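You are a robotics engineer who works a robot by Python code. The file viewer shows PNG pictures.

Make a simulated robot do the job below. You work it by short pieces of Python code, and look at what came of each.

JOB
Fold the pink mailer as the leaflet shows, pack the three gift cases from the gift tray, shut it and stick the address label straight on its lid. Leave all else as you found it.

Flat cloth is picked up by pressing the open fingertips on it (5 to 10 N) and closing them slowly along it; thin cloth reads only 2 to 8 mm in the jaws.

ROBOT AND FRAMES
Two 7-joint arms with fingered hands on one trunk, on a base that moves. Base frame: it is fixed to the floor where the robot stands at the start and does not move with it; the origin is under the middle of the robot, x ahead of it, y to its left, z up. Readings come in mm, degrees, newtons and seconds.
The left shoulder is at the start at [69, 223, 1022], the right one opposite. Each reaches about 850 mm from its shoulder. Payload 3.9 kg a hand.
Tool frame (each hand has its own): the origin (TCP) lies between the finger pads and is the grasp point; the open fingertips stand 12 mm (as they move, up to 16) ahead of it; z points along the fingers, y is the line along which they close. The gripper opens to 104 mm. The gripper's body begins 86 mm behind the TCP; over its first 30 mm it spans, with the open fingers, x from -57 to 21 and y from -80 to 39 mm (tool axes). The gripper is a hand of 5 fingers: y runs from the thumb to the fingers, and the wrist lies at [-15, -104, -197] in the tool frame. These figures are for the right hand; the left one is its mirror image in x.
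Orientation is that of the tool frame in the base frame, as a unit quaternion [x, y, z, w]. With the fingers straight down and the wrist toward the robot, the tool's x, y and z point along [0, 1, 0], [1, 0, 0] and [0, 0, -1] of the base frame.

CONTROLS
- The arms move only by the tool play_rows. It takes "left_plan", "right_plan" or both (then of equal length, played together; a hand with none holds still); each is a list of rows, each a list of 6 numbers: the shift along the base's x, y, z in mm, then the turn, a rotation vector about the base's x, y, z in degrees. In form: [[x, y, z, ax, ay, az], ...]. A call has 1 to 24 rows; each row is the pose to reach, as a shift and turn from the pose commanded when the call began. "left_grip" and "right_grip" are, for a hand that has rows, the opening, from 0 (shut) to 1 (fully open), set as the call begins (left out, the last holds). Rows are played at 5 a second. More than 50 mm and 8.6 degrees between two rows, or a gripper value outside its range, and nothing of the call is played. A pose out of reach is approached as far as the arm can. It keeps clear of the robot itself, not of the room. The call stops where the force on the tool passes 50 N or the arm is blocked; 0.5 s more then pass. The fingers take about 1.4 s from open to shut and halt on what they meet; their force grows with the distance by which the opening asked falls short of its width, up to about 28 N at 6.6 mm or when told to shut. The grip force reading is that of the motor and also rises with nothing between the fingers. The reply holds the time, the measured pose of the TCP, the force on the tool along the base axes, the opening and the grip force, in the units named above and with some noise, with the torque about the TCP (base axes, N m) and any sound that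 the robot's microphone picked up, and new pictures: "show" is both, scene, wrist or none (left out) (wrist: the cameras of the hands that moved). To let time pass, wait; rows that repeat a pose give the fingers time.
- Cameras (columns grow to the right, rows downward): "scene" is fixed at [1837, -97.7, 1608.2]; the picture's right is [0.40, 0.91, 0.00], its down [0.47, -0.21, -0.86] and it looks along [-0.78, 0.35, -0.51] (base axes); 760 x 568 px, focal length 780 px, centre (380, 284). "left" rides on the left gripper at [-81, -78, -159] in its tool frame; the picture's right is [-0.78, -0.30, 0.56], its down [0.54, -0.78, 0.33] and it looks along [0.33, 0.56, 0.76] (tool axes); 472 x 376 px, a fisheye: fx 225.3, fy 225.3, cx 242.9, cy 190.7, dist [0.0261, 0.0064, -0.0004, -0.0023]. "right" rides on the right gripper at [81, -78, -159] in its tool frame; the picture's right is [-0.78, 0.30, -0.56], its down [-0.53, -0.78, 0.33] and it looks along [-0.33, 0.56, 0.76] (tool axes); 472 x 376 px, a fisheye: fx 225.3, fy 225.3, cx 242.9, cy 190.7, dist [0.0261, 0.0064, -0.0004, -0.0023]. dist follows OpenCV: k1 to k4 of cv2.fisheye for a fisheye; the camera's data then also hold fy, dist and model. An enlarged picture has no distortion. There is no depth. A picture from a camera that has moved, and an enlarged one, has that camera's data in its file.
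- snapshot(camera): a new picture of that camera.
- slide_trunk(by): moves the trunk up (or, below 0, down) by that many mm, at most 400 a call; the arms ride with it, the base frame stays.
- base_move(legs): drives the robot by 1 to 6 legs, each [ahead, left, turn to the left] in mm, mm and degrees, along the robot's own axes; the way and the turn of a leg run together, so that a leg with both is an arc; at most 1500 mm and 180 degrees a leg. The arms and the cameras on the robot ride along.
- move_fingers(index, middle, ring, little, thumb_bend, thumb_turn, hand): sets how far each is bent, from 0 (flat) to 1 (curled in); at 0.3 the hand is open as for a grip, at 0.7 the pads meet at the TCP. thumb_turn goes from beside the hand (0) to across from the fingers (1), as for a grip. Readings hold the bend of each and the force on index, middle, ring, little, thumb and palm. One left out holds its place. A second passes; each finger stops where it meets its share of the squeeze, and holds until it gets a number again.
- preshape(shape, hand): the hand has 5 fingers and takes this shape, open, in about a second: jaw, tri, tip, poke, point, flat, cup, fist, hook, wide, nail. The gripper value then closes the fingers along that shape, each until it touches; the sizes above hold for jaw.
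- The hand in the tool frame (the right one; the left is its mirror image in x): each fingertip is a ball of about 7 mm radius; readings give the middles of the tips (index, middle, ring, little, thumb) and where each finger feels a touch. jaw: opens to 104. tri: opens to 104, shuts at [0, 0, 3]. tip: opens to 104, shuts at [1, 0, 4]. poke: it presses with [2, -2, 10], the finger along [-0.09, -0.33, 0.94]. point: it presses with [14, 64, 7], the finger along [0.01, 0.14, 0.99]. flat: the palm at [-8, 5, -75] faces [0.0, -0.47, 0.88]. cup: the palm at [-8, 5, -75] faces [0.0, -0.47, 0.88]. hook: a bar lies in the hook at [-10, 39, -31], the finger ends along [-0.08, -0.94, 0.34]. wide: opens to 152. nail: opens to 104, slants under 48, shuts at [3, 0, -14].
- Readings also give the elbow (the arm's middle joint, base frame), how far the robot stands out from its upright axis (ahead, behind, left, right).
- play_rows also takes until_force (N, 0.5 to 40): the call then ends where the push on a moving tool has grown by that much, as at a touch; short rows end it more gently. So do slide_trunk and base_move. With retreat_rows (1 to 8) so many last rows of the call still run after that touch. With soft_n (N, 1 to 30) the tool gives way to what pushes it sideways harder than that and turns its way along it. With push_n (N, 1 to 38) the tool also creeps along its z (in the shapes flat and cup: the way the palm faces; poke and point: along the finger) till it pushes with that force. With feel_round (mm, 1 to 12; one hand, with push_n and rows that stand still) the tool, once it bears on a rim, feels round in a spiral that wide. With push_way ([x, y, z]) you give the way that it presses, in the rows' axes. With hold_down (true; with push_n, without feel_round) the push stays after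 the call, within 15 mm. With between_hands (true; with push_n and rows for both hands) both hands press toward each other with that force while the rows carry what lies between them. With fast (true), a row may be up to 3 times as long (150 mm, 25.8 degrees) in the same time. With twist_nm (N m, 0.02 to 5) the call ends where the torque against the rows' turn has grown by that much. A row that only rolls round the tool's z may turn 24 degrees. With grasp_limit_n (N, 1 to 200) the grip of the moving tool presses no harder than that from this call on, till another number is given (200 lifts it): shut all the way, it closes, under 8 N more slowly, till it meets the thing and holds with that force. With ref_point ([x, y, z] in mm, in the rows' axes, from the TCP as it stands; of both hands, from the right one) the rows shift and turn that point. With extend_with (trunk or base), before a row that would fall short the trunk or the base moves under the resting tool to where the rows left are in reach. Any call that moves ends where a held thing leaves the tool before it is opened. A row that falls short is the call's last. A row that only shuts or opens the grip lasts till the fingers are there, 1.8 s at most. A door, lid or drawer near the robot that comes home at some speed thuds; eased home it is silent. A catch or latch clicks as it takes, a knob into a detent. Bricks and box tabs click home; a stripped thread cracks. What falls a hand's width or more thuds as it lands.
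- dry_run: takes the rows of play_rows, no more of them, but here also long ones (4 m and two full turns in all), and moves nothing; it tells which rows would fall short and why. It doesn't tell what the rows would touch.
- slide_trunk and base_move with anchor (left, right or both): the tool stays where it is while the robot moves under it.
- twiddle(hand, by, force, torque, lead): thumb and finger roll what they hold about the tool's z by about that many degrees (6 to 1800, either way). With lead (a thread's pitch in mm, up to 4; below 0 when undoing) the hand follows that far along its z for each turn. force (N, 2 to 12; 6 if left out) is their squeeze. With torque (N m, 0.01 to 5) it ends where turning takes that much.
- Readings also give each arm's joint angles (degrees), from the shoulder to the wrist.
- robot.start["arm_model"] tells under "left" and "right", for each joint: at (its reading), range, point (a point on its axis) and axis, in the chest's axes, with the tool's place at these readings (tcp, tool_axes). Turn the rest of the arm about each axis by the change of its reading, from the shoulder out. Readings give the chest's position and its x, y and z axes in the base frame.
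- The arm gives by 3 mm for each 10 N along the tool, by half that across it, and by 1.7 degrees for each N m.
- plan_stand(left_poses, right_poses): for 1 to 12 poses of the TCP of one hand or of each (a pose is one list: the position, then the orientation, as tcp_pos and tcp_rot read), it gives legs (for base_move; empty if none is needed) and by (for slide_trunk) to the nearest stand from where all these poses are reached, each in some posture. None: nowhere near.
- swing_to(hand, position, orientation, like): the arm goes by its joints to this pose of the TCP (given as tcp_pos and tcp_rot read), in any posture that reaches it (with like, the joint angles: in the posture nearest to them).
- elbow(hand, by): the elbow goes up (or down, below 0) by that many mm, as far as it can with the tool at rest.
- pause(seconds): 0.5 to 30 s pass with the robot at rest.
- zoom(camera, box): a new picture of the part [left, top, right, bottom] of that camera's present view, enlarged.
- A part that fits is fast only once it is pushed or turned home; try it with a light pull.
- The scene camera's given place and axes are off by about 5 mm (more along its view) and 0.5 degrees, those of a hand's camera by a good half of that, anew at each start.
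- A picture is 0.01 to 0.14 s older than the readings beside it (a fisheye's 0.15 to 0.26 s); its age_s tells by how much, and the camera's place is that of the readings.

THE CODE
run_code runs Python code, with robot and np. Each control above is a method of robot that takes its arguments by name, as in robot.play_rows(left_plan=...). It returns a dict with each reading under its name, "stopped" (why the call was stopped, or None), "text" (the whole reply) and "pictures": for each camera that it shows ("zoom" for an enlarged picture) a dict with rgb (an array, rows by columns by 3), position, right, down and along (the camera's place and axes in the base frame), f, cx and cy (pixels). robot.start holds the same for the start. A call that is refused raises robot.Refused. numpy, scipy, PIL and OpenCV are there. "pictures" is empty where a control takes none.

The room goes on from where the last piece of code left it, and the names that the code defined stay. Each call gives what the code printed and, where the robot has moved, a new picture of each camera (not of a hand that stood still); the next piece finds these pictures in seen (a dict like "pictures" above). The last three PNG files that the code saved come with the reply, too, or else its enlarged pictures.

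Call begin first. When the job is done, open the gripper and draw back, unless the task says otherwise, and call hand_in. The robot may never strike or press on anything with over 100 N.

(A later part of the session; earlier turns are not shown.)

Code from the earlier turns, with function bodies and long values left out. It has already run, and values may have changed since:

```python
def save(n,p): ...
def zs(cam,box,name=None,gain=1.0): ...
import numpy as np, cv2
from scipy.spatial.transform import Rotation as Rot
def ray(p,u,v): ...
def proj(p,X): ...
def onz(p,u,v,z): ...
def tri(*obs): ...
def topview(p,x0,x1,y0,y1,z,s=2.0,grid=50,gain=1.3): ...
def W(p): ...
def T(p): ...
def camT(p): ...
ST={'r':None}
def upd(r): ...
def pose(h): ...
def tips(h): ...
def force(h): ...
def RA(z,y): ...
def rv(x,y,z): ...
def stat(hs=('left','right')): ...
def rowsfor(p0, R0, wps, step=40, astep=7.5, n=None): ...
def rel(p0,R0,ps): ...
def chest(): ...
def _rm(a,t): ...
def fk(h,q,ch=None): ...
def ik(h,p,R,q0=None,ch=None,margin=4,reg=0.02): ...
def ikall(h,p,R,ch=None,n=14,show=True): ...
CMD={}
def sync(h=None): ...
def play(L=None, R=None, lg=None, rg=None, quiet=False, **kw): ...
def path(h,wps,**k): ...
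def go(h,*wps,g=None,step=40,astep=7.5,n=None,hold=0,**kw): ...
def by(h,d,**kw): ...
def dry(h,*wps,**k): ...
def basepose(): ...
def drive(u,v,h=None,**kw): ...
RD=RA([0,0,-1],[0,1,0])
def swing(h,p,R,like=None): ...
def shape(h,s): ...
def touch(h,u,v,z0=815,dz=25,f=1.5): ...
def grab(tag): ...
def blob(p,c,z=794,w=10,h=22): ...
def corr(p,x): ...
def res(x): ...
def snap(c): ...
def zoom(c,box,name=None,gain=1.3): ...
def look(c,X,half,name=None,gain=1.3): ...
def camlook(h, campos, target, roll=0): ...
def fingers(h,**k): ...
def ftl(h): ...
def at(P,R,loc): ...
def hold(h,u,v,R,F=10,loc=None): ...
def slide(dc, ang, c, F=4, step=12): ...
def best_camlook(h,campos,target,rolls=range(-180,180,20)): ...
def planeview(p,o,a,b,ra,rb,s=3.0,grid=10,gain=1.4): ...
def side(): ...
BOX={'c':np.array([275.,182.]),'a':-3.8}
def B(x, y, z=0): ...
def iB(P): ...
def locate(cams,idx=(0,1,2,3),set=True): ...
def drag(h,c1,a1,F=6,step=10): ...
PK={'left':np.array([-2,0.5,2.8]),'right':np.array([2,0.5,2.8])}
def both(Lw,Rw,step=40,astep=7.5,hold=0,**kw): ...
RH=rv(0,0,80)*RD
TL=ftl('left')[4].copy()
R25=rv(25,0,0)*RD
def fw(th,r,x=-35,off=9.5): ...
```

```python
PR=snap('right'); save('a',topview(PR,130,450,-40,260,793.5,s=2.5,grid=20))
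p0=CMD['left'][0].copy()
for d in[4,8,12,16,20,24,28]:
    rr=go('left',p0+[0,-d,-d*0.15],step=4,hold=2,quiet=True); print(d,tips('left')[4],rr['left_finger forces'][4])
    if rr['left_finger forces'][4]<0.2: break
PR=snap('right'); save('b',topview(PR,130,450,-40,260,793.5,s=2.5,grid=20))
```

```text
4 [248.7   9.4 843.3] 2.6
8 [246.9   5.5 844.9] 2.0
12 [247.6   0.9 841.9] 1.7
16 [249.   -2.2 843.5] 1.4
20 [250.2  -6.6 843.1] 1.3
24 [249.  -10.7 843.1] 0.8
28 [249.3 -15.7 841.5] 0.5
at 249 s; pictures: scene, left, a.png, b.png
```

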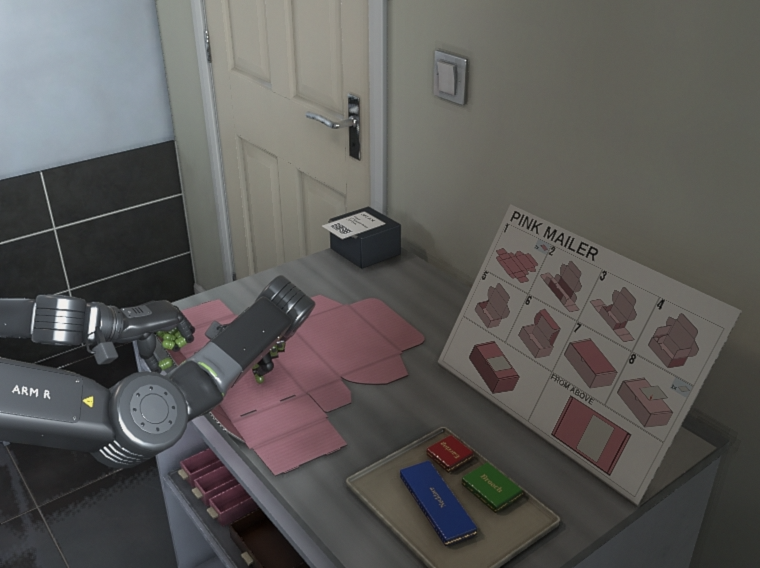

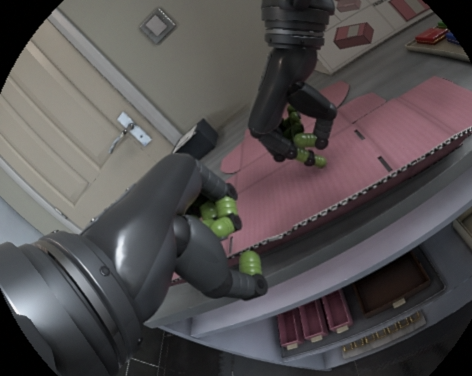

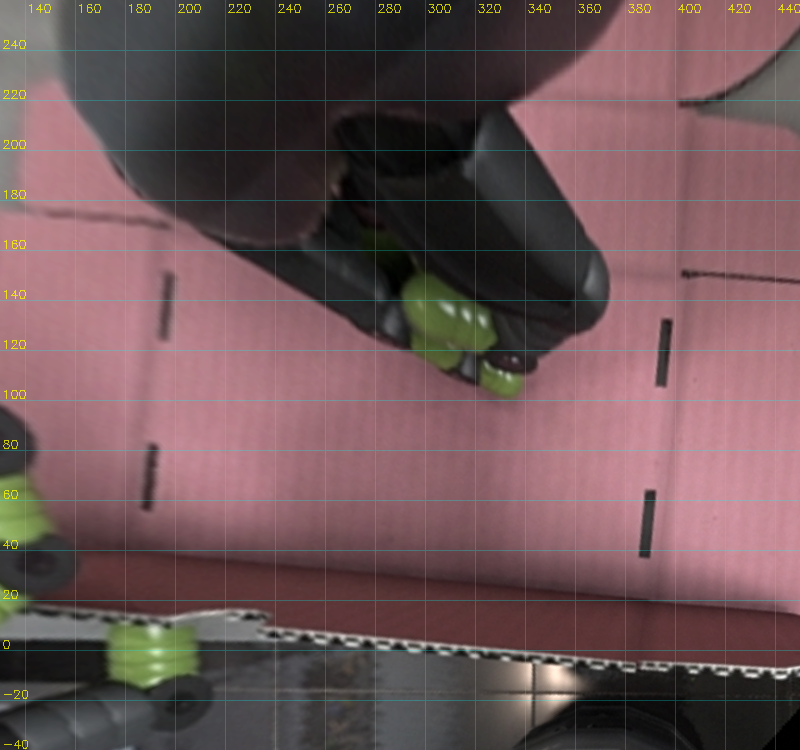

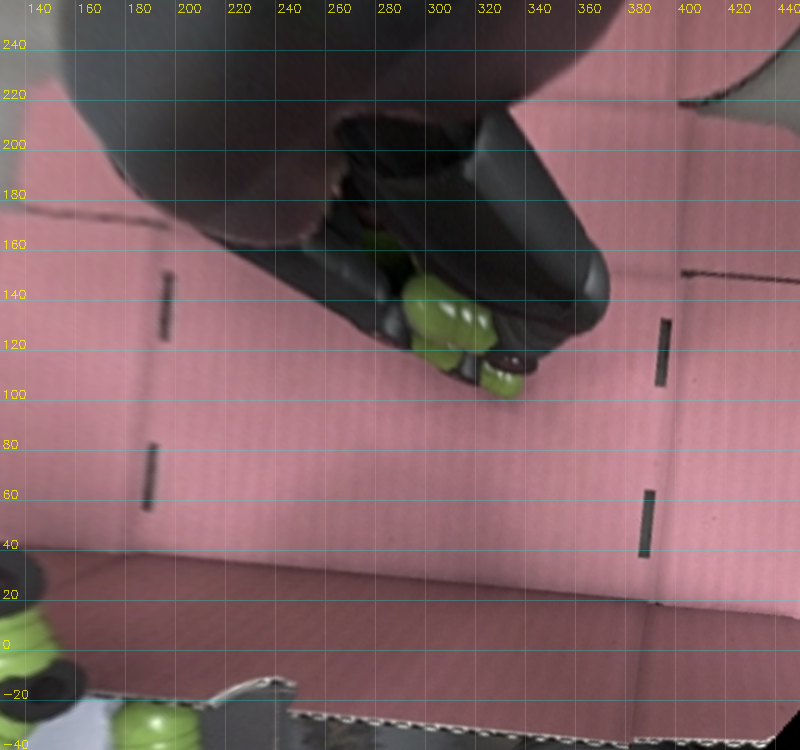

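```python
BOX['c']=np.array([292.5,94.]);BOX['a']=-5.5
locate([snap('right')])
go('left',CMD['left'][0]+[0,-5,-10],CMD['left'][0]+[0,-45,-12],step=10,quiet=True)
# ---- wire model of the mailer for overlays
ANG=dict(F=45,K=0,FL=0,FR=0,KL=0,KR=0,SL=0,SR=0,L1=0,L2=0,R1=0,R2=0,LID=0,DL=0,DR=0,TK=0)
def frames(A=None):
    A=A or ANG; Fr={}
    def child(par,o,d,ang):
        # panel frame: X along hinge, Y away from hinge, Z inner normal; d = outward dir in the parent frame
        t,R=par; d=np.array([d[0],d[1],0.]); x=np.cross(d,[0,0,1]); R0=Rot.from_matrix(np.stack([x,d,[0,0,1]],1))
        return (t+R.apply([o[0],o[1],0]),R*R0*rv(ang,0,0))
    b=(np.array([0,0,1.5]),Rot.identity()); Fr['B']=b
    Fr['F']=child(b,(0,-66.5),(0,-1),A['F']); Fr['K']=child(b,(0,66.5),(0,1),A['K'])
    Fr['FL']=child(Fr['F'],(104.5,0),(1,0),A['FL']); Fr['FR']=child(Fr['F'],(-104.5,0),(-1,0),A['FR'])
    Fr['KL']=child(Fr['K'],(-104.5,0),(-1,0),A['KL']); Fr['KR']=child(Fr['K'],(104.5,0),(1,0),A['KR'])
    for s,k in((-1,'L'),(1,'R')):
        Fr['S'+k]=child(b,(s*107.5,0),(s,0),A['S'+k]); Fr[k+'1']=child(Fr['S'+k],(0,68),(0,1),A[k+'1']); Fr[k+'2']=child(Fr[k+'1'],(0,6.5),(0,1),A[k+'2'])
    Fr['LID']=child(Fr['K'],(0,68),(0,1),A['LID']); Fr['TK']=child(Fr['LID'],(0,129),(0,1),A['TK'])
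    Fr['DL']=child(Fr['LID'],(-96.5,0),(-1,0),A['DL']); Fr['DR']=child(Fr['LID'],(96.5,0),(1,0),A['DR'])
    return Fr
ear=np.array([(2,0),(2,57),(7,62),(50,62),(64,36),(67,0)],float); dust=np.array([(2,0),(8,22),(22,39),(55,60),(101,60),(122,0)],float)
mx=np.array([-1,1])
POLY=dict(B=[(-107.5,-66.5),(107.5,-66.5),(107.5,66.5),(-107.5,66.5)],F=[(-104.5,0),(104.5,0),(104.5,68.5),(11,68.5),(0,58),(-11,68.5),(-104.5,68.5)],K=[(-104.5,0),(104.5,0),(104.5,68),(-104.5,68)],
 FL=ear*mx,FR=ear,KL=ear,KR=ear*mx,LID=[(-96.5,0),(96.5,0),(96.5,129),(-96.5,129)],TK=[(-92,0),(92,0),(92,48),(87,58),(77,63),(-77,63),(-87,58),(-92,48)],DL=dust,DR=dust*mx)
for k in'LR':
    POLY['S'+k]=[(-67.5,0),(67.5,0),(67.5,68),(-67.5,68)];POLY[k+'1']=[(-64,0),(64,0),(64,6.5),(-64,6.5)];POLY[k+'2']=[(-64,0),(64,0),(61,68),(-61,68)]
def PP(k,x,y,z=0,A=None):
    t,R=frames(A)[k]; return B(*(t+R.apply([x,y,z])))
def overlay(p,A=None,keys=None,gain=1.4,sc=1,col=(0,255,0)):
    im=np.clip(p['rgb']*gain,0,255).astype(np.uint8)
    if sc!=1: im=cv2.resize(im,None,fx=sc,fy=sc,interpolation=cv2.INTER_CUBIC)
    ov=im.copy(); Fr=frames(A)
    for k in keys or POLY:
        t,R=Fr[k]; P=np.array(POLY[k],float); P=np.vstack([P,P[:1]]); Q=np.vstack([np.linspace(P[i],P[i+1],8) for i in range(len(P)-1)])
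        X=np.r_[BOX['c'],791.5]+rv(0,0,BOX['a']).apply(t+R.apply(np.c_[Q,np.zeros(len(Q))]))
        uv=(proj(p,X)*sc-0.5); 
        if np.abs(uv).max()<1e4: cv2.polylines(ov,[np.round(uv*16).astype(np.int32)],False,col,1,cv2.LINE_AA,4)
    return cv2.addWeighted(im,0.35,ov,0.65,0)
save('a',overlay(snap('right'),sc=2)); save('b',overlay(zoom('scene',[130,270,440,500])))
```

```text
box [292.5  94.   -5.1] res [-0.9  0.4 -1.4 -0.2  1.3 -0.2  0.9  0. ]
at 251 s; pictures: scene, left, a.png, b.png
```

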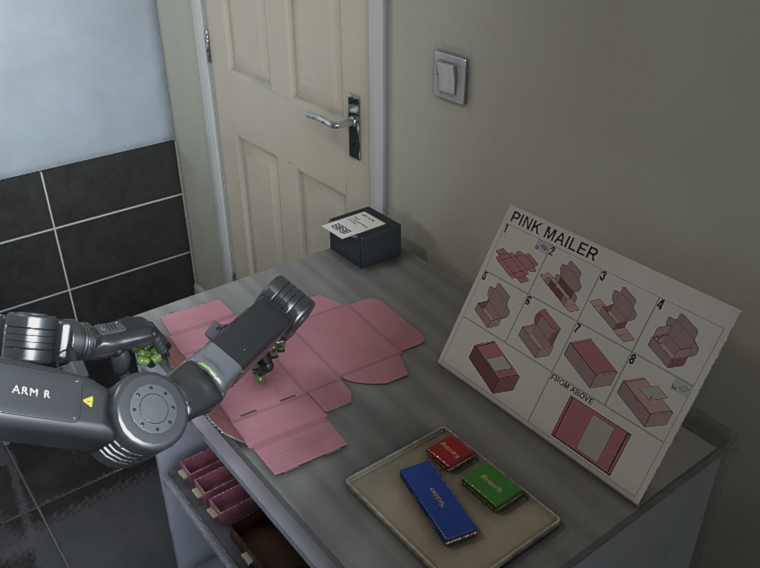

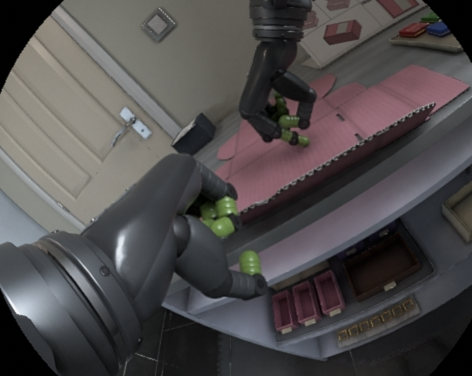

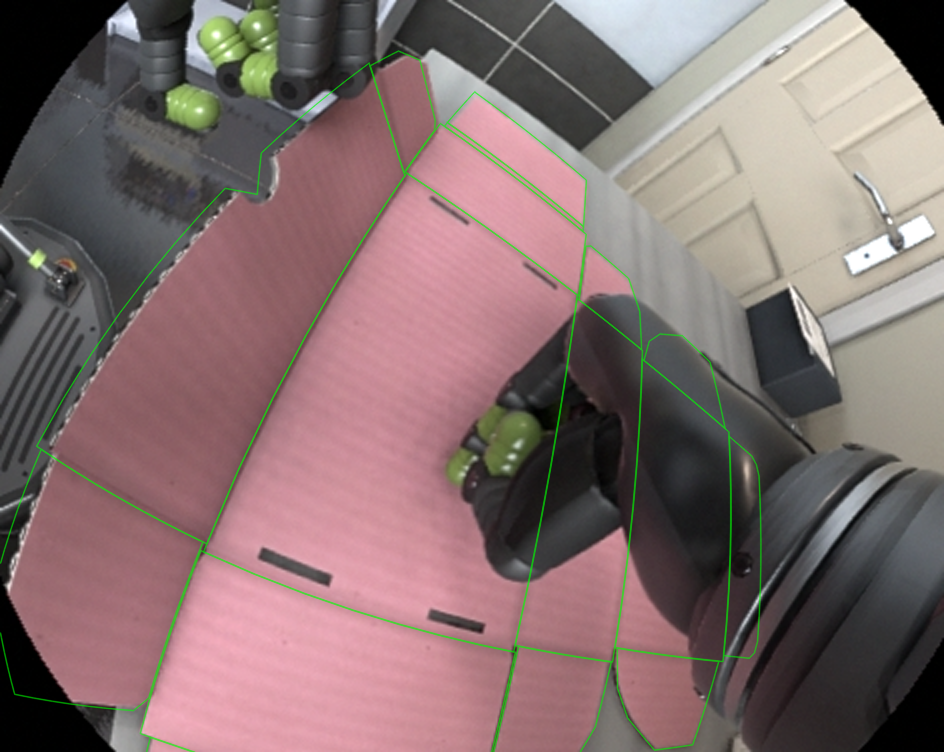

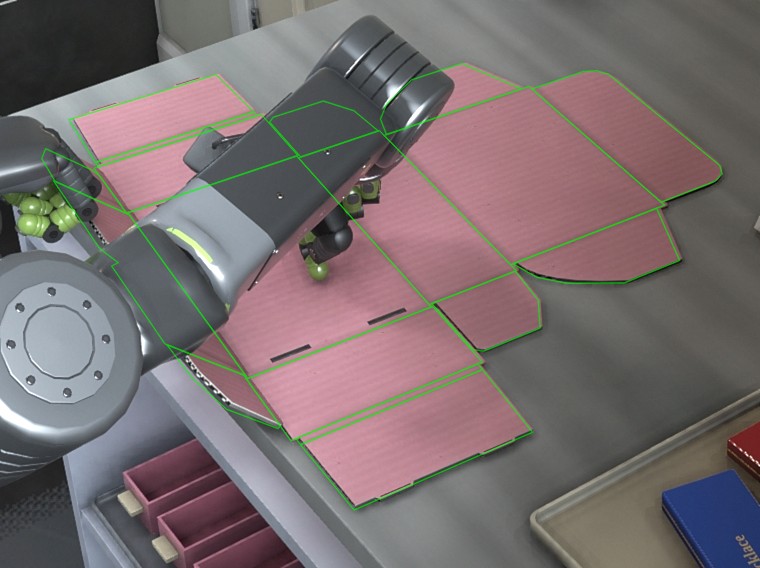

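```python
print(ST['r']['left_finger forces'])
go('left',CMD['left'][0]+[0,-20,25],CMD['left'][0]+[-30,-40,50],step=15,quiet=True); shape('left','point')
def fitang(k,obs,lo=-30,hi=190):
    # obs: (cam,u,v) pixels on the outline of panel k
    best=[]
    P=np.array(POLY[k],float); P=np.vstack([P,P[:1]]); Q=np.vstack([np.linspace(P[i],P[i+1],60) for i in range(len(P)-1)]); Q=Q[Q[:,1]>0.85*Q[:,1].max()]
    for a in np.arange(lo,hi,0.5):
        t,R=frames({**ANG,k:a})[k]; X=np.r_[BOX['c'],791.5]+rv(0,0,BOX['a']).apply(t+R.apply(np.c_[Q,np.zeros(len(Q))]))
        best.append((sum(np.min(np.sum((proj(p,X)-[u,v])**2,1)) for p,u,v in obs),a))
    best.sort(); print(k,best[0][1],'rms',round(np.sqrt(best[0][0]/len(obs)),1)); return best[0][1]
upd(robot.pause(seconds=1)); PR=snap('right');PL=snap('left'); ANG['F']=38
save('a',overlay(PR,sc=2,keys=['B','F','FR','FL'])); save('b',overlay(PL,sc=2,keys=['B','F','FR','FL']))
```

```text
[0.0, 0.1, 0.0, 0.1, 0.0, 0.1]
at 256 s; pictures: scene, left, a.png, b.png
```

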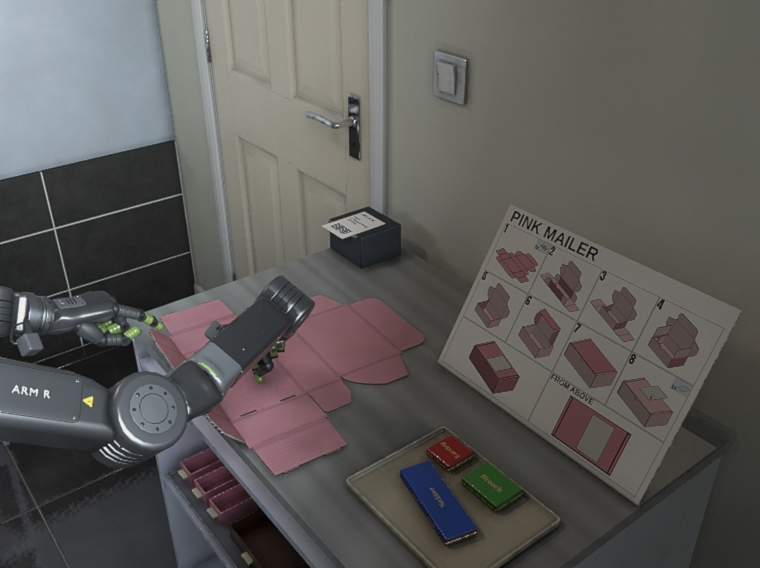

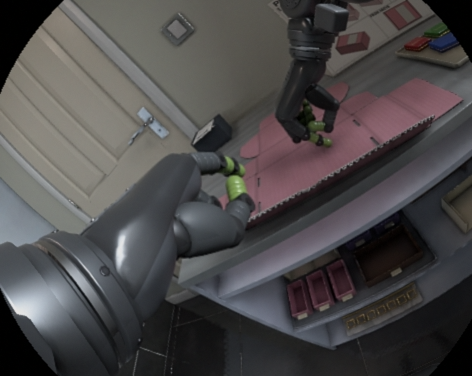

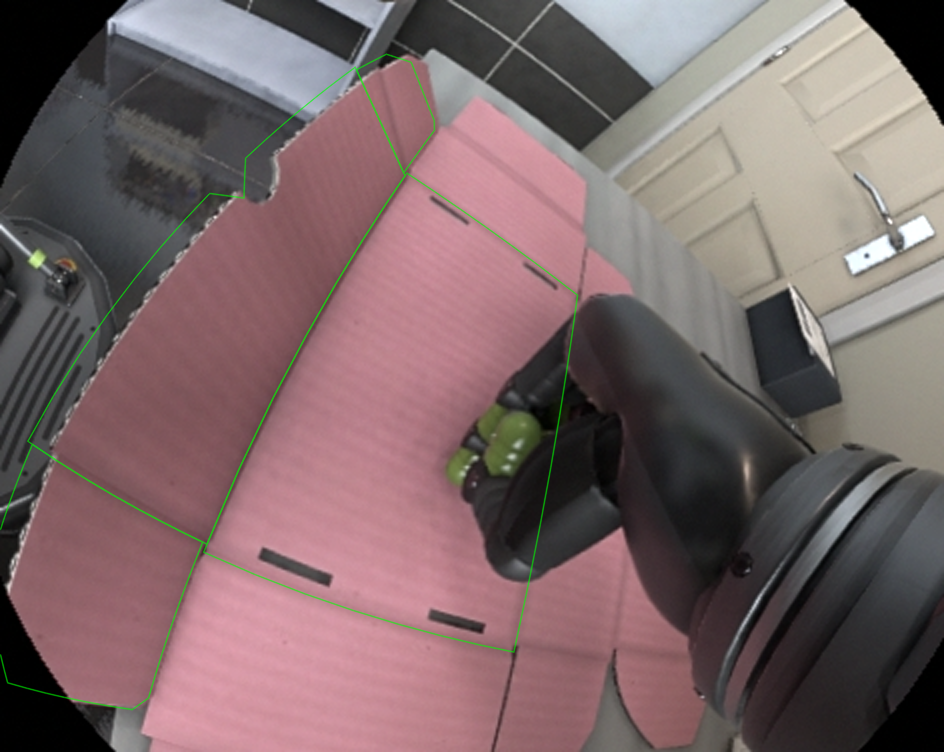

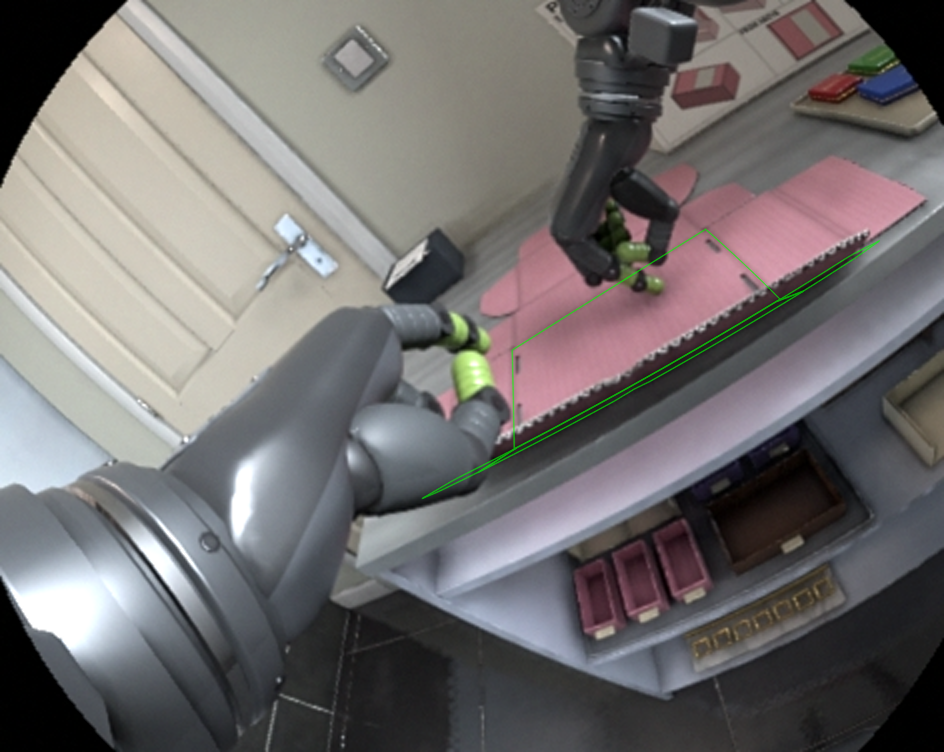

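```python
ANG['F']=fitang('F',[(PR,145/2,300/2),(PR,85/2,390/2),(PL,700/2,335/2)])
PT={'left':ftl('left')[0].copy()}; print(PT, iB(tips('right')[0]))
R35=rv(0,0,BOX['a'])*rv(35,0,0)*RD
go('left',at(fw(40,62,x=30,off=30),R35,PT['left']),quiet=True)
go('left',at(fw(45,55,x=30),R35,PT['left']),step=10,quiet=True)
for th in[55,65,75,85,95,105,115]:
    rr=go('left',at(fw(th,55,x=30),R35,PT['left']),step=5,hold=1,quiet=True)
    print(th,iB(tips('left')[0]),rr['left_finger forces'],force('left'),'R',force('right'),iB(tips('right')[0]))
    if max(rr['left_finger forces'])>7: break
PR=snap('right'); locate([PR],set=False); ANG['F']=115
save('a',overlay(PR,sc=2,keys=['B','F','FR','FL']))
```

```text
F 49.0 rms 3.7
{'left': array([-14.6,  62.3,   0.2])} [40.7 15.5  9.9]
55 [  31.1 -106.8   39.9] [1.1, 0.1, 0.0, 0.0, 0.0, 0.0] [-0.4 -0.8 -0.2] R [ 0.1  3.4 11. ] [41.4 15.2  9.9]
65 [  28.3 -101.7   45.8] [1.9, 0.0, 0.0, 0.0, 0.0, 0.0] [ 0.2 -1.2 -1.6] R [-0.5  3.6 11.5] [41.4 14.9 10. ]
75 [ 30.3 -90.2  52.5] [3.2, 0.1, 0.0, 0.0, 0.0, 0.0] [-0.3 -2.5 -2.3] R [-1.4  3.4 10.9] [40.8 14.5 10.7]
85 [ 28.9 -80.2  58.9] [3.1, 0.1, 0.0, 0.0, 0.1, 0.0] [ 0.3 -2.5 -2.6] R [-0.7  3.  13.6] [42.2 15.6  9.6]
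95 [ 28.1 -72.6  58. ] [3.6, 0.0, 0.0, 0.0, 0.0, 0.0] [ 0.5 -2.7 -0.8] R [-0.1  2.7 12.6] [41.4 14.6  9.9]
105 [ 32.2 -61.1  59.9] [3.1, 0.0, 0.0, 0.0, 0.1, 0.1] [-0.8 -3.3 -0.7] R [-0.3  2.7 13. ] [41.4 14.6 10. ]
115 [ 30.  -51.9  61.1] [3.1, 0.0, 0.0, 0.0, 0.0, 0.1] [ 0.8 -2.9  1.5] R [-0.3  2.  12.3] [42.4 13.2  9.4]
box [294.3  92.   -5.3] res [ -0.8 -11.3  -1.    0.3   3.  -10.8   2.    0.1]
at 266 s; pictures: scene, left, a.png
```

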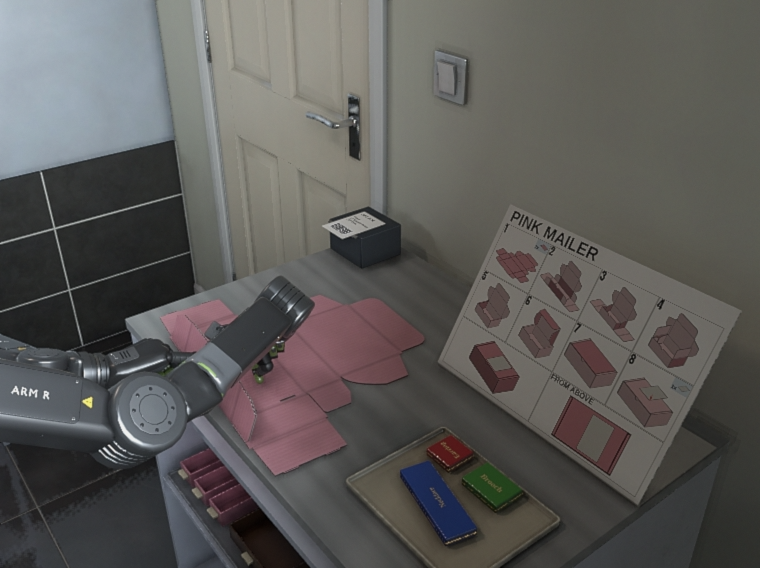

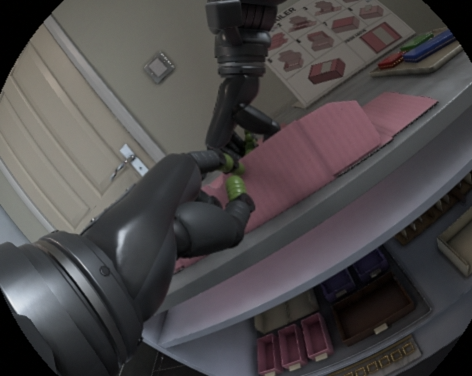

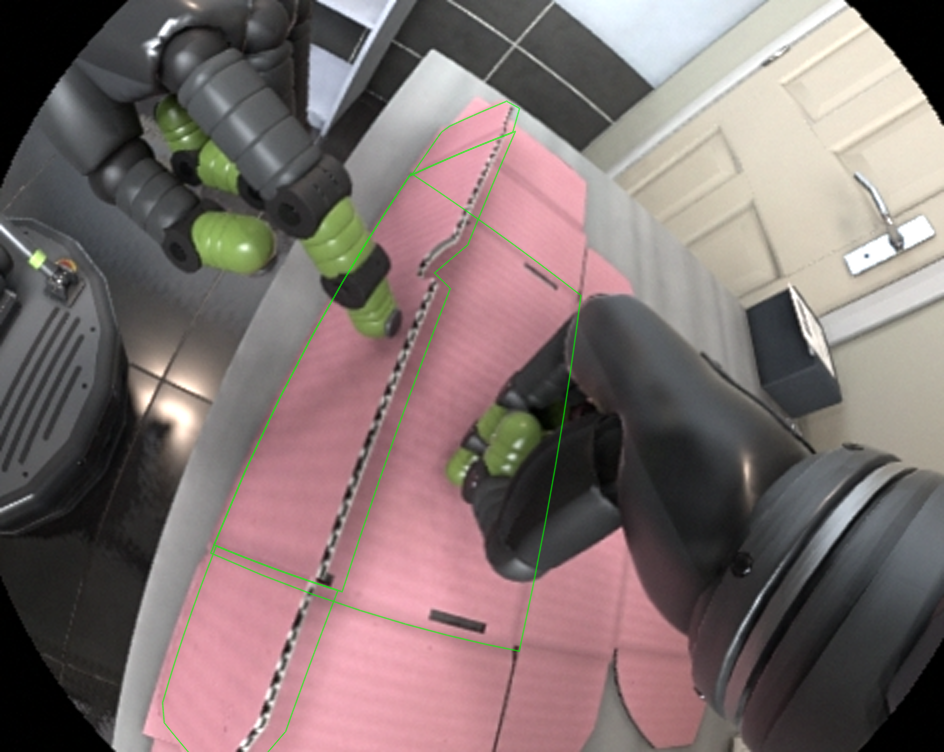

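```python
fitang('F',[(PR,380/2,425/2),(PR,340/2,530/2)])
rr=go('left',at(fw(121,55,x=30),R35,PT['left']),step=3,hold=2,quiet=True); print(iB(tips('left')[0]),rr['left_finger forces'])
P1=snap('right')
go('left',at(fw(100,55,x=30),R35,PT['left']),at(fw(75,55,x=30),R35,PT['left']),step=6,hold=2,quiet=True)
upd(robot.pause(seconds=2)); P2=snap('right')
ANG['F']=117; a=overlay(P1,sc=2,keys=['B','F','FR','FL']);ANG['F']=90; b=overlay(P2,sc=2,keys=['B','F','FR','FL'])
save('a',np.hstack([a[:,50:600],b[:,50:600]])); save('b',overlay(zoom('scene',[130,270,440,500])))
```

```text
F 110.0 rms 1.1
[ 29.9 -49.   58.4] [2.9, 0.0, 0.0, 0.0, 0.0, 0.0]
at 271 s; pictures: scene, left, a.png, b.png
```

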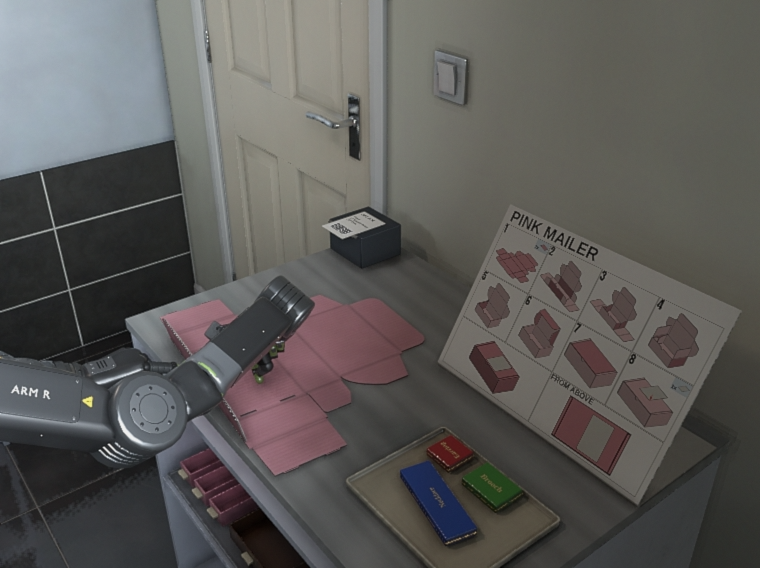

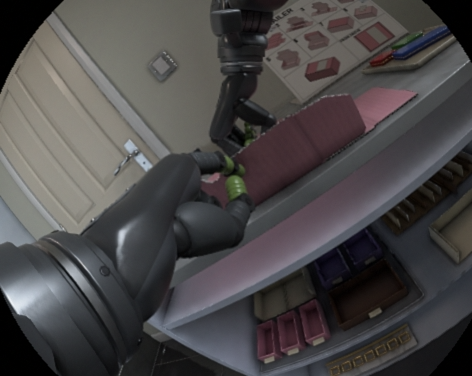

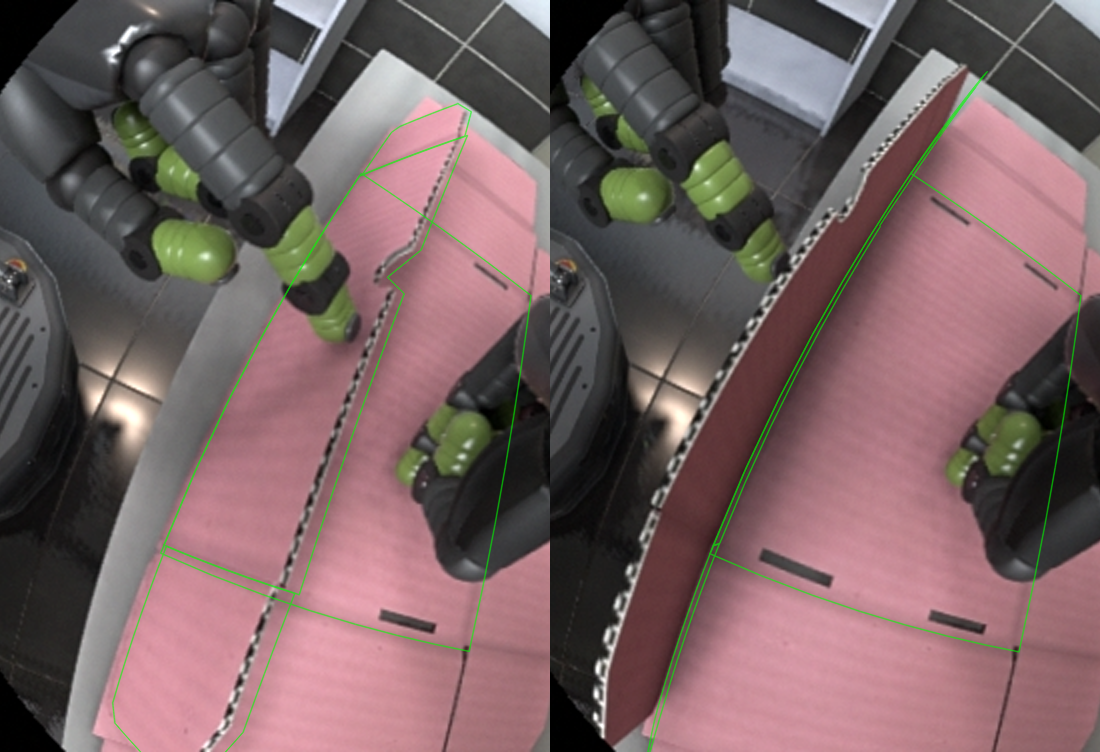

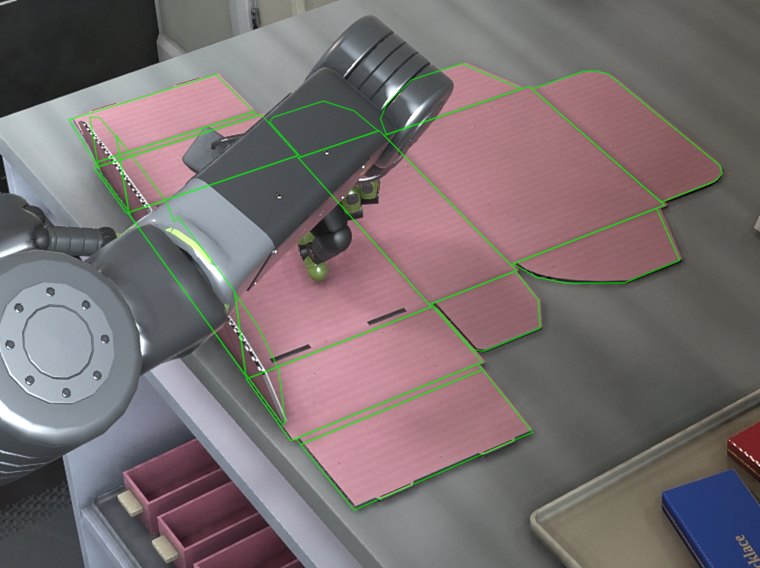

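```python
fitang('F',[(P1,(340+50)/2,430/2),(P1,(310+50)/2,510/2)])
fitang('F',[(P2,(700-550+50)/2,405/2),(P2,(750-550+50)/2,325/2)]); print(ST['r']['left_finger forces'])
for th in[100,120,128,134,139]:
    rr=go('left',at(fw(th,55,x=30),R35,PT['left']),step=5,hold=1,quiet=True)
    print(th,iB(tips('left')[0]),rr['left_finger forces'],force('left'),'R',force('right'),iB(tips('right')[0]))
    if max(rr['left_finger forces'])>7: break
upd(robot.pause(seconds=1));P1=snap('right')
go('left',at(fw(120,55,x=30),R35,PT['left']),at(fw(100,55,x=30),R35,PT['left']),at(fw(70,55,x=30),R35,PT['left']),step=6,hold=2,quiet=True)
upd(robot.pause(seconds=2)); P2=snap('right')
ANG['F']=130; a=overlay(P1,sc=2,keys=['B','F','FR','FL']);ANG['F']=90; b=overlay(P2,sc=2,keys=['B','F','FR','FL'])
save('a',np.hstack([a[:,50:600],b[:,50:600]]))
```

```text
F 113.0 rms 0.7
F 77.0 rms 1.1
[0.0, 0.0, 0.0, 0.0, 0.0, 0.0]
100 [ 28.5 -67.6  57.3] [1.6, 0.1, 0.0, 0.0, 0.1, 0.0] [-0.5 -1.3 -0.1] R [-0.9  2.7 13.1] [42.1 13.2  9.1]
120 [ 28.4 -49.4  54.6] [3.7, 0.0, 0.0, 0.0, 0.0, 0.0] [ 0.7 -4.9 -1. ] R [-0.5  2.5 13.4] [42.2 13.2  9.3]
128 [ 29.4 -40.1  55.3] [3.5, 0.0, 0.0, 0.1, 0.0, 0.1] [ 0.3 -3.1  0.9] R [-0.2  2.6 12.6] [42.2 13.2  9.2]
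134 [ 29.9 -36.2  52.2] [3.6, 0.0, 0.0, 0.0, 0.1, 0.0] [-1.7 -2.5  1.6] R [ 0.4  2.7 12.2] [42.1 13.2  9.2]
139 [ 29.8 -33.5  49.2] [3.9, 0.1, 0.1, 0.0, 0.1, 0.1] [-1.1 -3.   2. ] R [ 0.5  2.5 12.1] [42.1 13.3  9.2]
at 283 s; pictures: scene, left, a.png
```

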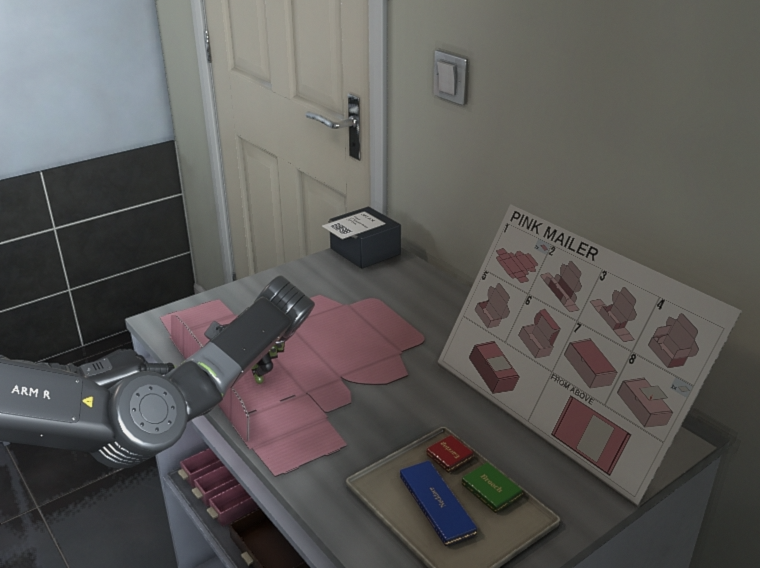

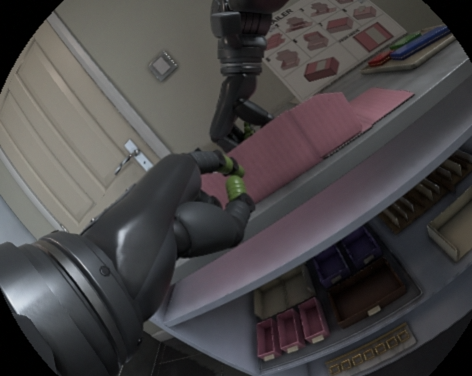

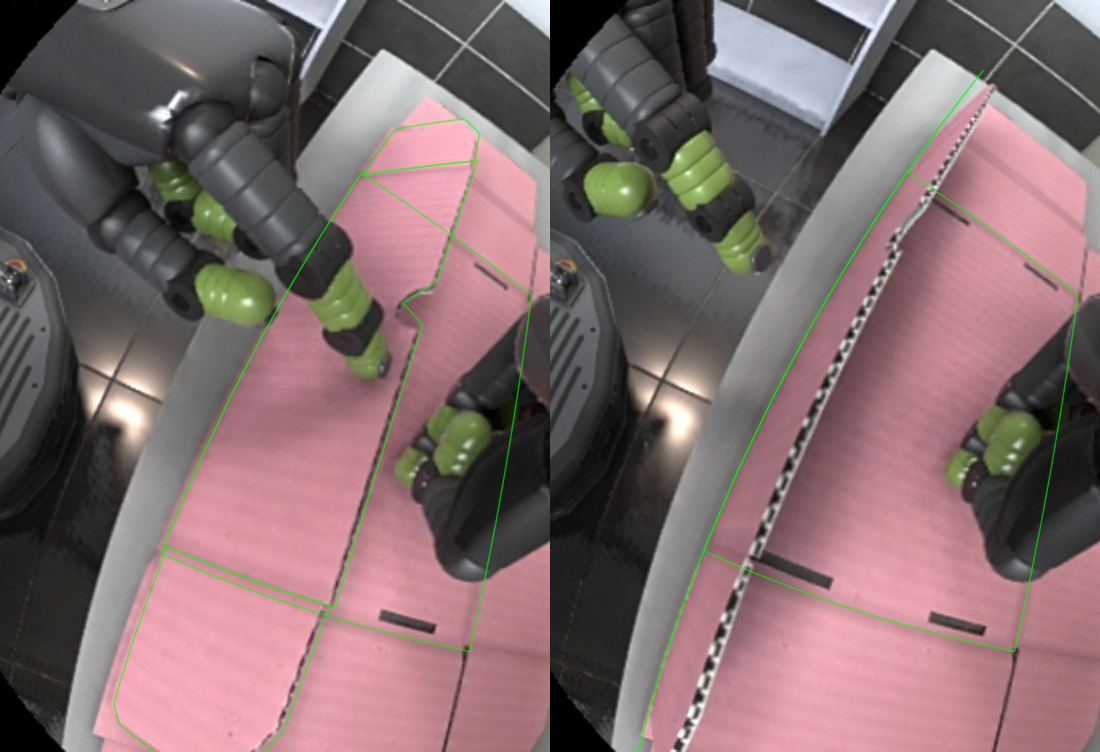

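```python
fitang('F',[(P2,(800-550+50)/2,445/2),(P2,(850-550+50)/2,340/2)])
upd(robot.pause(seconds=20)); P3=snap('right'); ANG['F']=100
a=overlay(P2,sc=2,keys=['B','F','FR','FL']); b=overlay(P3,sc=2,keys=['B','F','FR','FL'])
save('a',np.hstack([a[:,50:600],b[:,50:600]]))
```

```text
F 98.5 rms 1.1
at 303 s; pictures: scene, a.png
```

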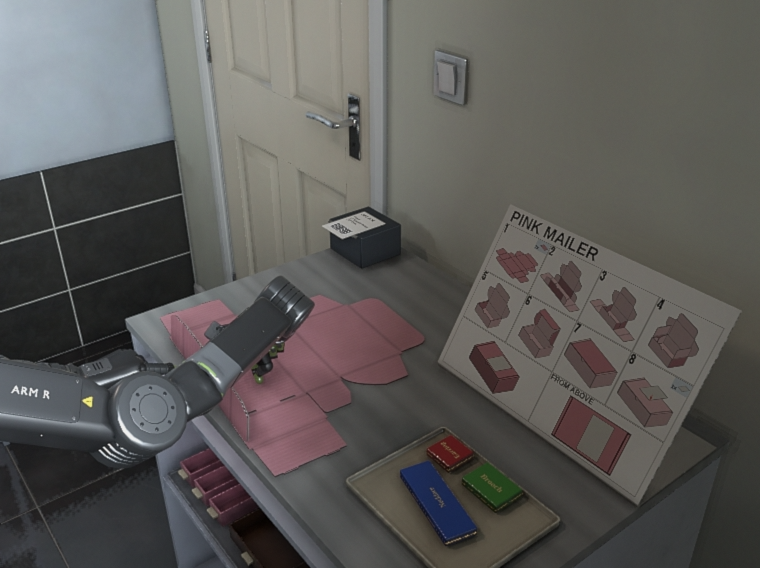

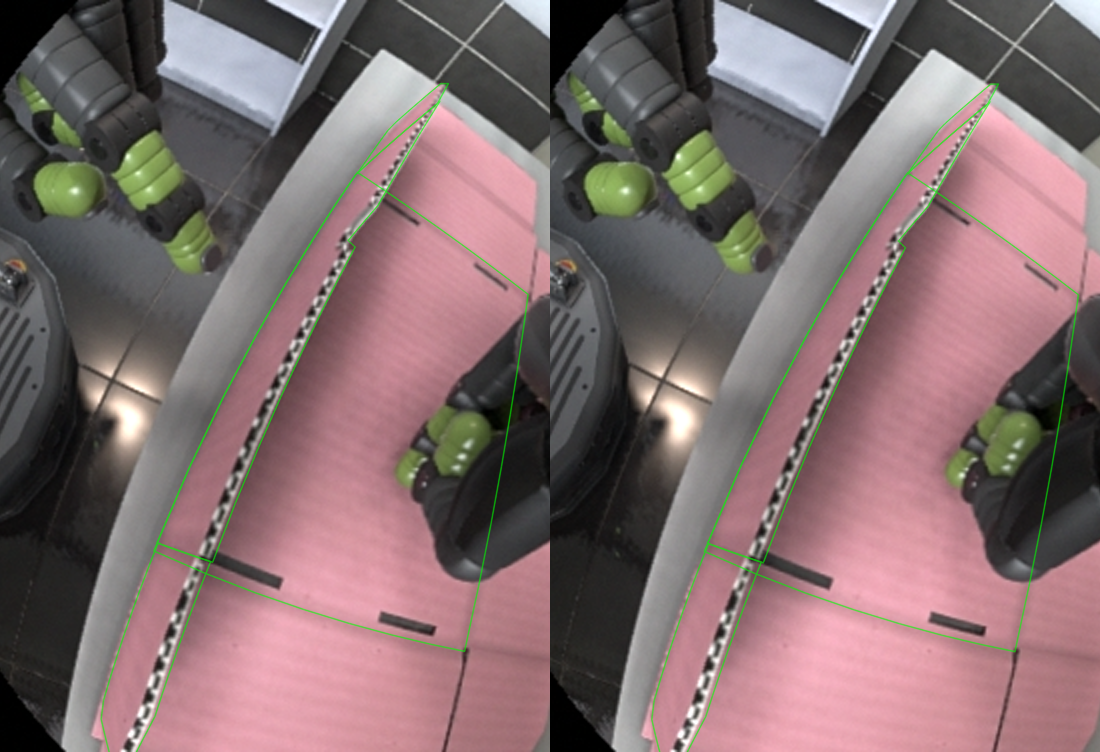

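```python
ANG['F']=98.5
from matplotlib.path import Path as _P
```

```text
Traceback (most recent call last):
  File "code42", line 2, in <module>
    from matplotlib.path import Path as _P
ModuleNotFoundError: No module named 'matplotlib'
at 303 s; pictures: none, as the robot has not moved
```

```python
ANG['F']=98.5
def two(a,c,l1,l2,n):
    d=c-a;L=np.linalg.norm(d);e=d/L
    if L>=l1+l2: return a+e*l1*L/(l1+l2)
    x=(L*L+l1*l1-l2*l2)/(2*L);hh=np.sqrt(max(l1*l1-x*x,0));m=np.cross(n,e);m/=np.linalg.norm(m);return a+e*x+m*hh
def handmodel(h,ft=None):
    ft=np.array(ftl(h) if ft is None else ft,float).copy(); s=np.array([1 if h=='right' else -1,1,1]); ft=ft*s; S=[]
    def cap(n,a,b,r):
        a=np.array(a,float);b=np.array(b,float)
        for p in np.linspace(a,b,max(2,int(np.linalg.norm(b-a)/(0.6*r))+1)): S.append((n,p*s,r))
    for x in(7,-15,-37): cap('palm',(x,-42,-108),(x,24,-81),13)
    cap('wrist',(-15,-62,-140),(-15,-104,-197),37); cap('cam',(81,-78,-159),(85,-86,-170),20); cap('cam',(20,-90,-170),(81,-84,-168),8)
    for n,m,t,l in zip(('idx','mid','ring','lit'),[(6,31,-77),(-11,32,-77),(-27,28,-80),(-42,22,-85)],ft[:4],(1,1.03,1,0.9)):
        m=np.array(m,float); curl=np.linalg.norm(t-m)<62
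        pip=two(m,t,46*l,(38 if curl else 42)*l,np.array([-1,0,0.])); dip=two(pip,t,26*l,(19 if curl else 17)*l,np.array([-1,0,0.]))
        cap(n,m,pip,8.5);cap(n,pip,dip,8);cap(n+'D',dip,t,7)
    t=ft[4]; b=np.array([5,-27,-90.])
    m=two(b,t,43,60 if np.linalg.norm(t-b)>68 else 46,np.array([1,0,0.])); ip=two(m,t,36,24,np.array([1,0,0.]))
    cap('th',b,m,14);cap('th',m,ip,9);cap('thD',ip,t,7.5)
    return np.array([x[0] for x in S]),np.array([x[1] for x in S]),np.array([x[2] for x in S])
def polydist(P,Q):
    P=np.array(P,float);n=len(P);d=np.full(len(Q),1e9);ins=np.zeros(len(Q),bool)
    for i in range(n):
        a,b=P[i],P[(i+1)%n];e=b-a;t=np.clip((Q-a)@e/(e@e),0,1);d=np.minimum(d,np.linalg.norm(Q-a-t[:,None]*e,axis=1))
        c=((a[1]>Q[:,1])!=(b[1]>Q[:,1]))&(Q[:,0]<a[0]+(Q[:,1]-a[1])*e[0]/(e[1] if e[1] else 1e-9)); ins^=c
    return np.where(ins,0,d)
def boxd(X,lo,hi): return np.linalg.norm(np.maximum(np.maximum(np.array(lo)-X,X-np.array(hi)),0),axis=1)
OBST={'table':([0,2,0],[900,610,791.5]),'disp':([5,450,790],[130,595,870]),'wall':([-900,610,0],[1500,900,2000]),'leaf':([468,378,790],[895,600,1070]),'tray':([598,85,790],[850,280,815])}
def clear(h,p,R,A=None,hm=None,thr=8,other=None):
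    N,C,r=hm or handmodel(h); X=np.array(p)+R.apply(C); Xb=rv(0,0,-BOX['a']).apply(X-np.r_[BOX['c'],791.5]); out={}
    for k,(t,Rk) in frames({**ANG,**(A or {})}).items():
        Q=Rk.inv().apply(Xb-t); d=np.hypot(polydist(POLY[k],Q[:,:2]),Q[:,2])-r-1.2
        for n in set(N[d<thr]): out[k+':'+n]=int(round(d[N==n].min()))
    for k,(lo,hi) in OBST.items():
        d=boxd(X,lo,hi)-r
        for n in set(N[d<thr]): out[k+':'+n]=int(round(d[N==n].min()))
    if other is not None:
        (N2,C2,r2),p2,R2=other; X2=p2+R2.apply(C2); D=np.linalg.norm(X[:,None]-X2[None],axis=2)-r[:,None]-r2[None]
        i,j=np.unravel_index(D.argmin(),D.shape)
        if D.min()<25: out['hands:'+N[i]+'/'+N2[j]]=int(D.min())
    return {str(k):v for k,v in out.items()}
def chest_at(u,v,hd=90,z=None):
    # chest model: z=1029 -> 32 ahead, pitch 12 deg; z=1186 -> -18 ahead, pitch 2 deg
    z=z or chest()[0][2]; f=(z-1029)/157; Rb=rv(0,0,hd)
    return np.array([u,v,z])+Rb.apply([32-50*f,0,0]),Rb*rv(0,12-10*f,0)
print(chest()[0],basepose(),chest_at(*basepose())[0])
def reach(h,poses,ch=None,q0=None):
    q=q0 if q0 is not None else ST['r'][h+'_joint angles']; out=[]
    for p,R in poses:
        q,e,a=ik(h,p,R,q,ch); out.append(q); print('  ',np.round(q).astype(int).tolist(),round(e,1),round(a,1),'elbow',fk(h,q,ch)[2][3].round())
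    return out
FJ={'left':np.array([[-6,58,2.5],[11,59,4],[28,60,0],[43,57,-19],[-40,57,-47.]])}
sv=dict(BOX); BOX['c']=np.array([85,75.]);BOX['a']=0
hmL=handmodel('left',FJ['left'])
def kpose(th,roll,pitch,r=105,x=-85,lid=8):
    t=np.radians(th); A={'K':th,'LID':lid}
    c=PP('LID',x,r-68,-8.5,{**ANG,**A}); ro=np.radians(roll)
    y=np.array([0,np.sin(ro),-np.cos(ro)]); R=RA([1,0,0],y); R=rv(0,pitch,0)*R
    return at(c,R,[11,59,4]),A
for zc,vb in[(1186,-320),(1080,-340)]:
    ps=[]
    for th,ro,pi in[(0,0,0),(30,30,0),(60,60,0),(90,80,10),(122,90,15)]:
        (p,R),A=kpose(th,ro,pi); ps.append((p,R))
        if zc==1186: print(th,clear('left',p,R,A,hmL))
    reach('left',ps,chest_at(60,vb,z=zc),[40,20,-50,60,100,-30,-100])
BOX.update(sv)
```

```text
[ 280.8 -485.1 1188.3] (np.float64(282.1125891360125), np.float64(-465.35477546811035), 90.3) [ 282.2 -484.1 1188.3]
0 {'K:litD': -1, 'KL:litD': -1, 'KL:lit': 0, 'LID:mid': 5, 'LID:ring': 4, 'LID:midD': 0, 'LID:litD': 3, 'LID:ringD': -1, 'LID:idx': 6, 'LID:idxD': 2, 'DL:mid': -9, 'DL:ring': -9, 'DL:lit': -3, 'DL:midD': 3, 'DL:litD': -6, 'DL:ringD': 0, 'DL:idx': -9, 'DL:thD': -9, 'DL:th': -1, 'DL:idxD': 4, 'table:ringD': -3, 'table:idxD': -5, 'table:midD': -7}
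30 {'K:litD': -1, 'KL:litD': -1, 'KL:lit': 0, 'LID:mid': 5, 'LID:ring': 4, 'LID:midD': 0, 'LID:litD': 3, 'LID:ringD': -1, 'LID:idx': 6, 'LID:idxD': 2, 'DL:mid': -9, 'DL:ring': -9, 'DL:lit': -3, 'DL:midD': 3, 'DL:litD': -6, 'DL:ringD': 0, 'DL:idx': -9, 'DL:thD': -9, 'DL:th': -1, 'DL:idxD': 4}
60 {'K:litD': -1, 'KL:litD': -1, 'KL:lit': 0, 'LID:mid': 5, 'LID:ring': 4, 'LID:midD': 0, 'LID:litD': 3, 'LID:ringD': -1, 'LID:idx': 6, 'LID:idxD': 2, 'DL:mid': -9, 'DL:ring': -9, 'DL:lit': -3, 'DL:midD': 3, 'DL:litD': -6, 'DL:ringD': 0, 'DL:idx': -9, 'DL:thD': -9, 'DL:th': -1, 'DL:idxD': 4}
90 {'K:litD': 6, 'KL:litD': 5, 'KL:lit': 7, 'LID:mid': 6, 'LID:ring': 4, 'LID:midD': 0, 'LID:ringD': -4, 'LID:idxD': 5, 'DL:mid': -9, 'DL:ring': -9, 'DL:lit': -8, 'DL:midD': 3, 'DL:litD': -7, 'DL:palm': 5, 'DL:ringD': -3, 'DL:idx': -10, 'DL:thD': -8, 'DL:th': -10, 'DL:idxD': 8}
122 {'LID:mid': 7, 'LID:ring': 4, 'LID:ringD': -8, 'LID:midD': 0, 'DL:mid': -6, 'DL:ring': -10, 'DL:lit': -4, 'DL:midD': 4, 'DL:litD': -3, 'DL:palm': -5, 'DL:ringD': -8, 'DL:idx': 2, 'DL:th': -10}
   [84, 21, -134, 48, 7, 55, -114] 0.0 0.0 elbow [-265.    6. 1131.]
   [86, 41, -119, 84, -2, 21, -138] 0.0 0.0 elbow [-363.  -44. 1150.]
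   [55, 54, -85, 104, -19, 4, -165] 0.0 0.0 elbow [-416. -133. 1064.]
   [42, 59, -76, 117, -44, -7, -168] 0.0 0.0 elbow [-434. -179. 1048.]
   [24, 61, -67, 122, -67, -9, -166] 0.0 0.0 elbow [-440. -228. 1027.]
   [108, 28, -136, 68, 5, 50, -105] 0.0 0.0 elbow [-304.    6. 1111.]
   [113, 45, -128, 97, -6, 20, -123] 0.0 0.0 elbow [-381.  -49. 1124.]
   [95, 60, -109, 117, -26, -2, -140] 0.0 0.0 elbow [-437. -110. 1059.]
   [98, 65, -116, 131, -35, -17, -157] 0.0 0.0 elbow [-452. -135. 1065.]
   [91, 69, -119, 139, -48, -25, -165] 0.0 0.0 elbow [-462. -159. 1049.]
at 303 s; pictures: none, as the robot has not moved
```

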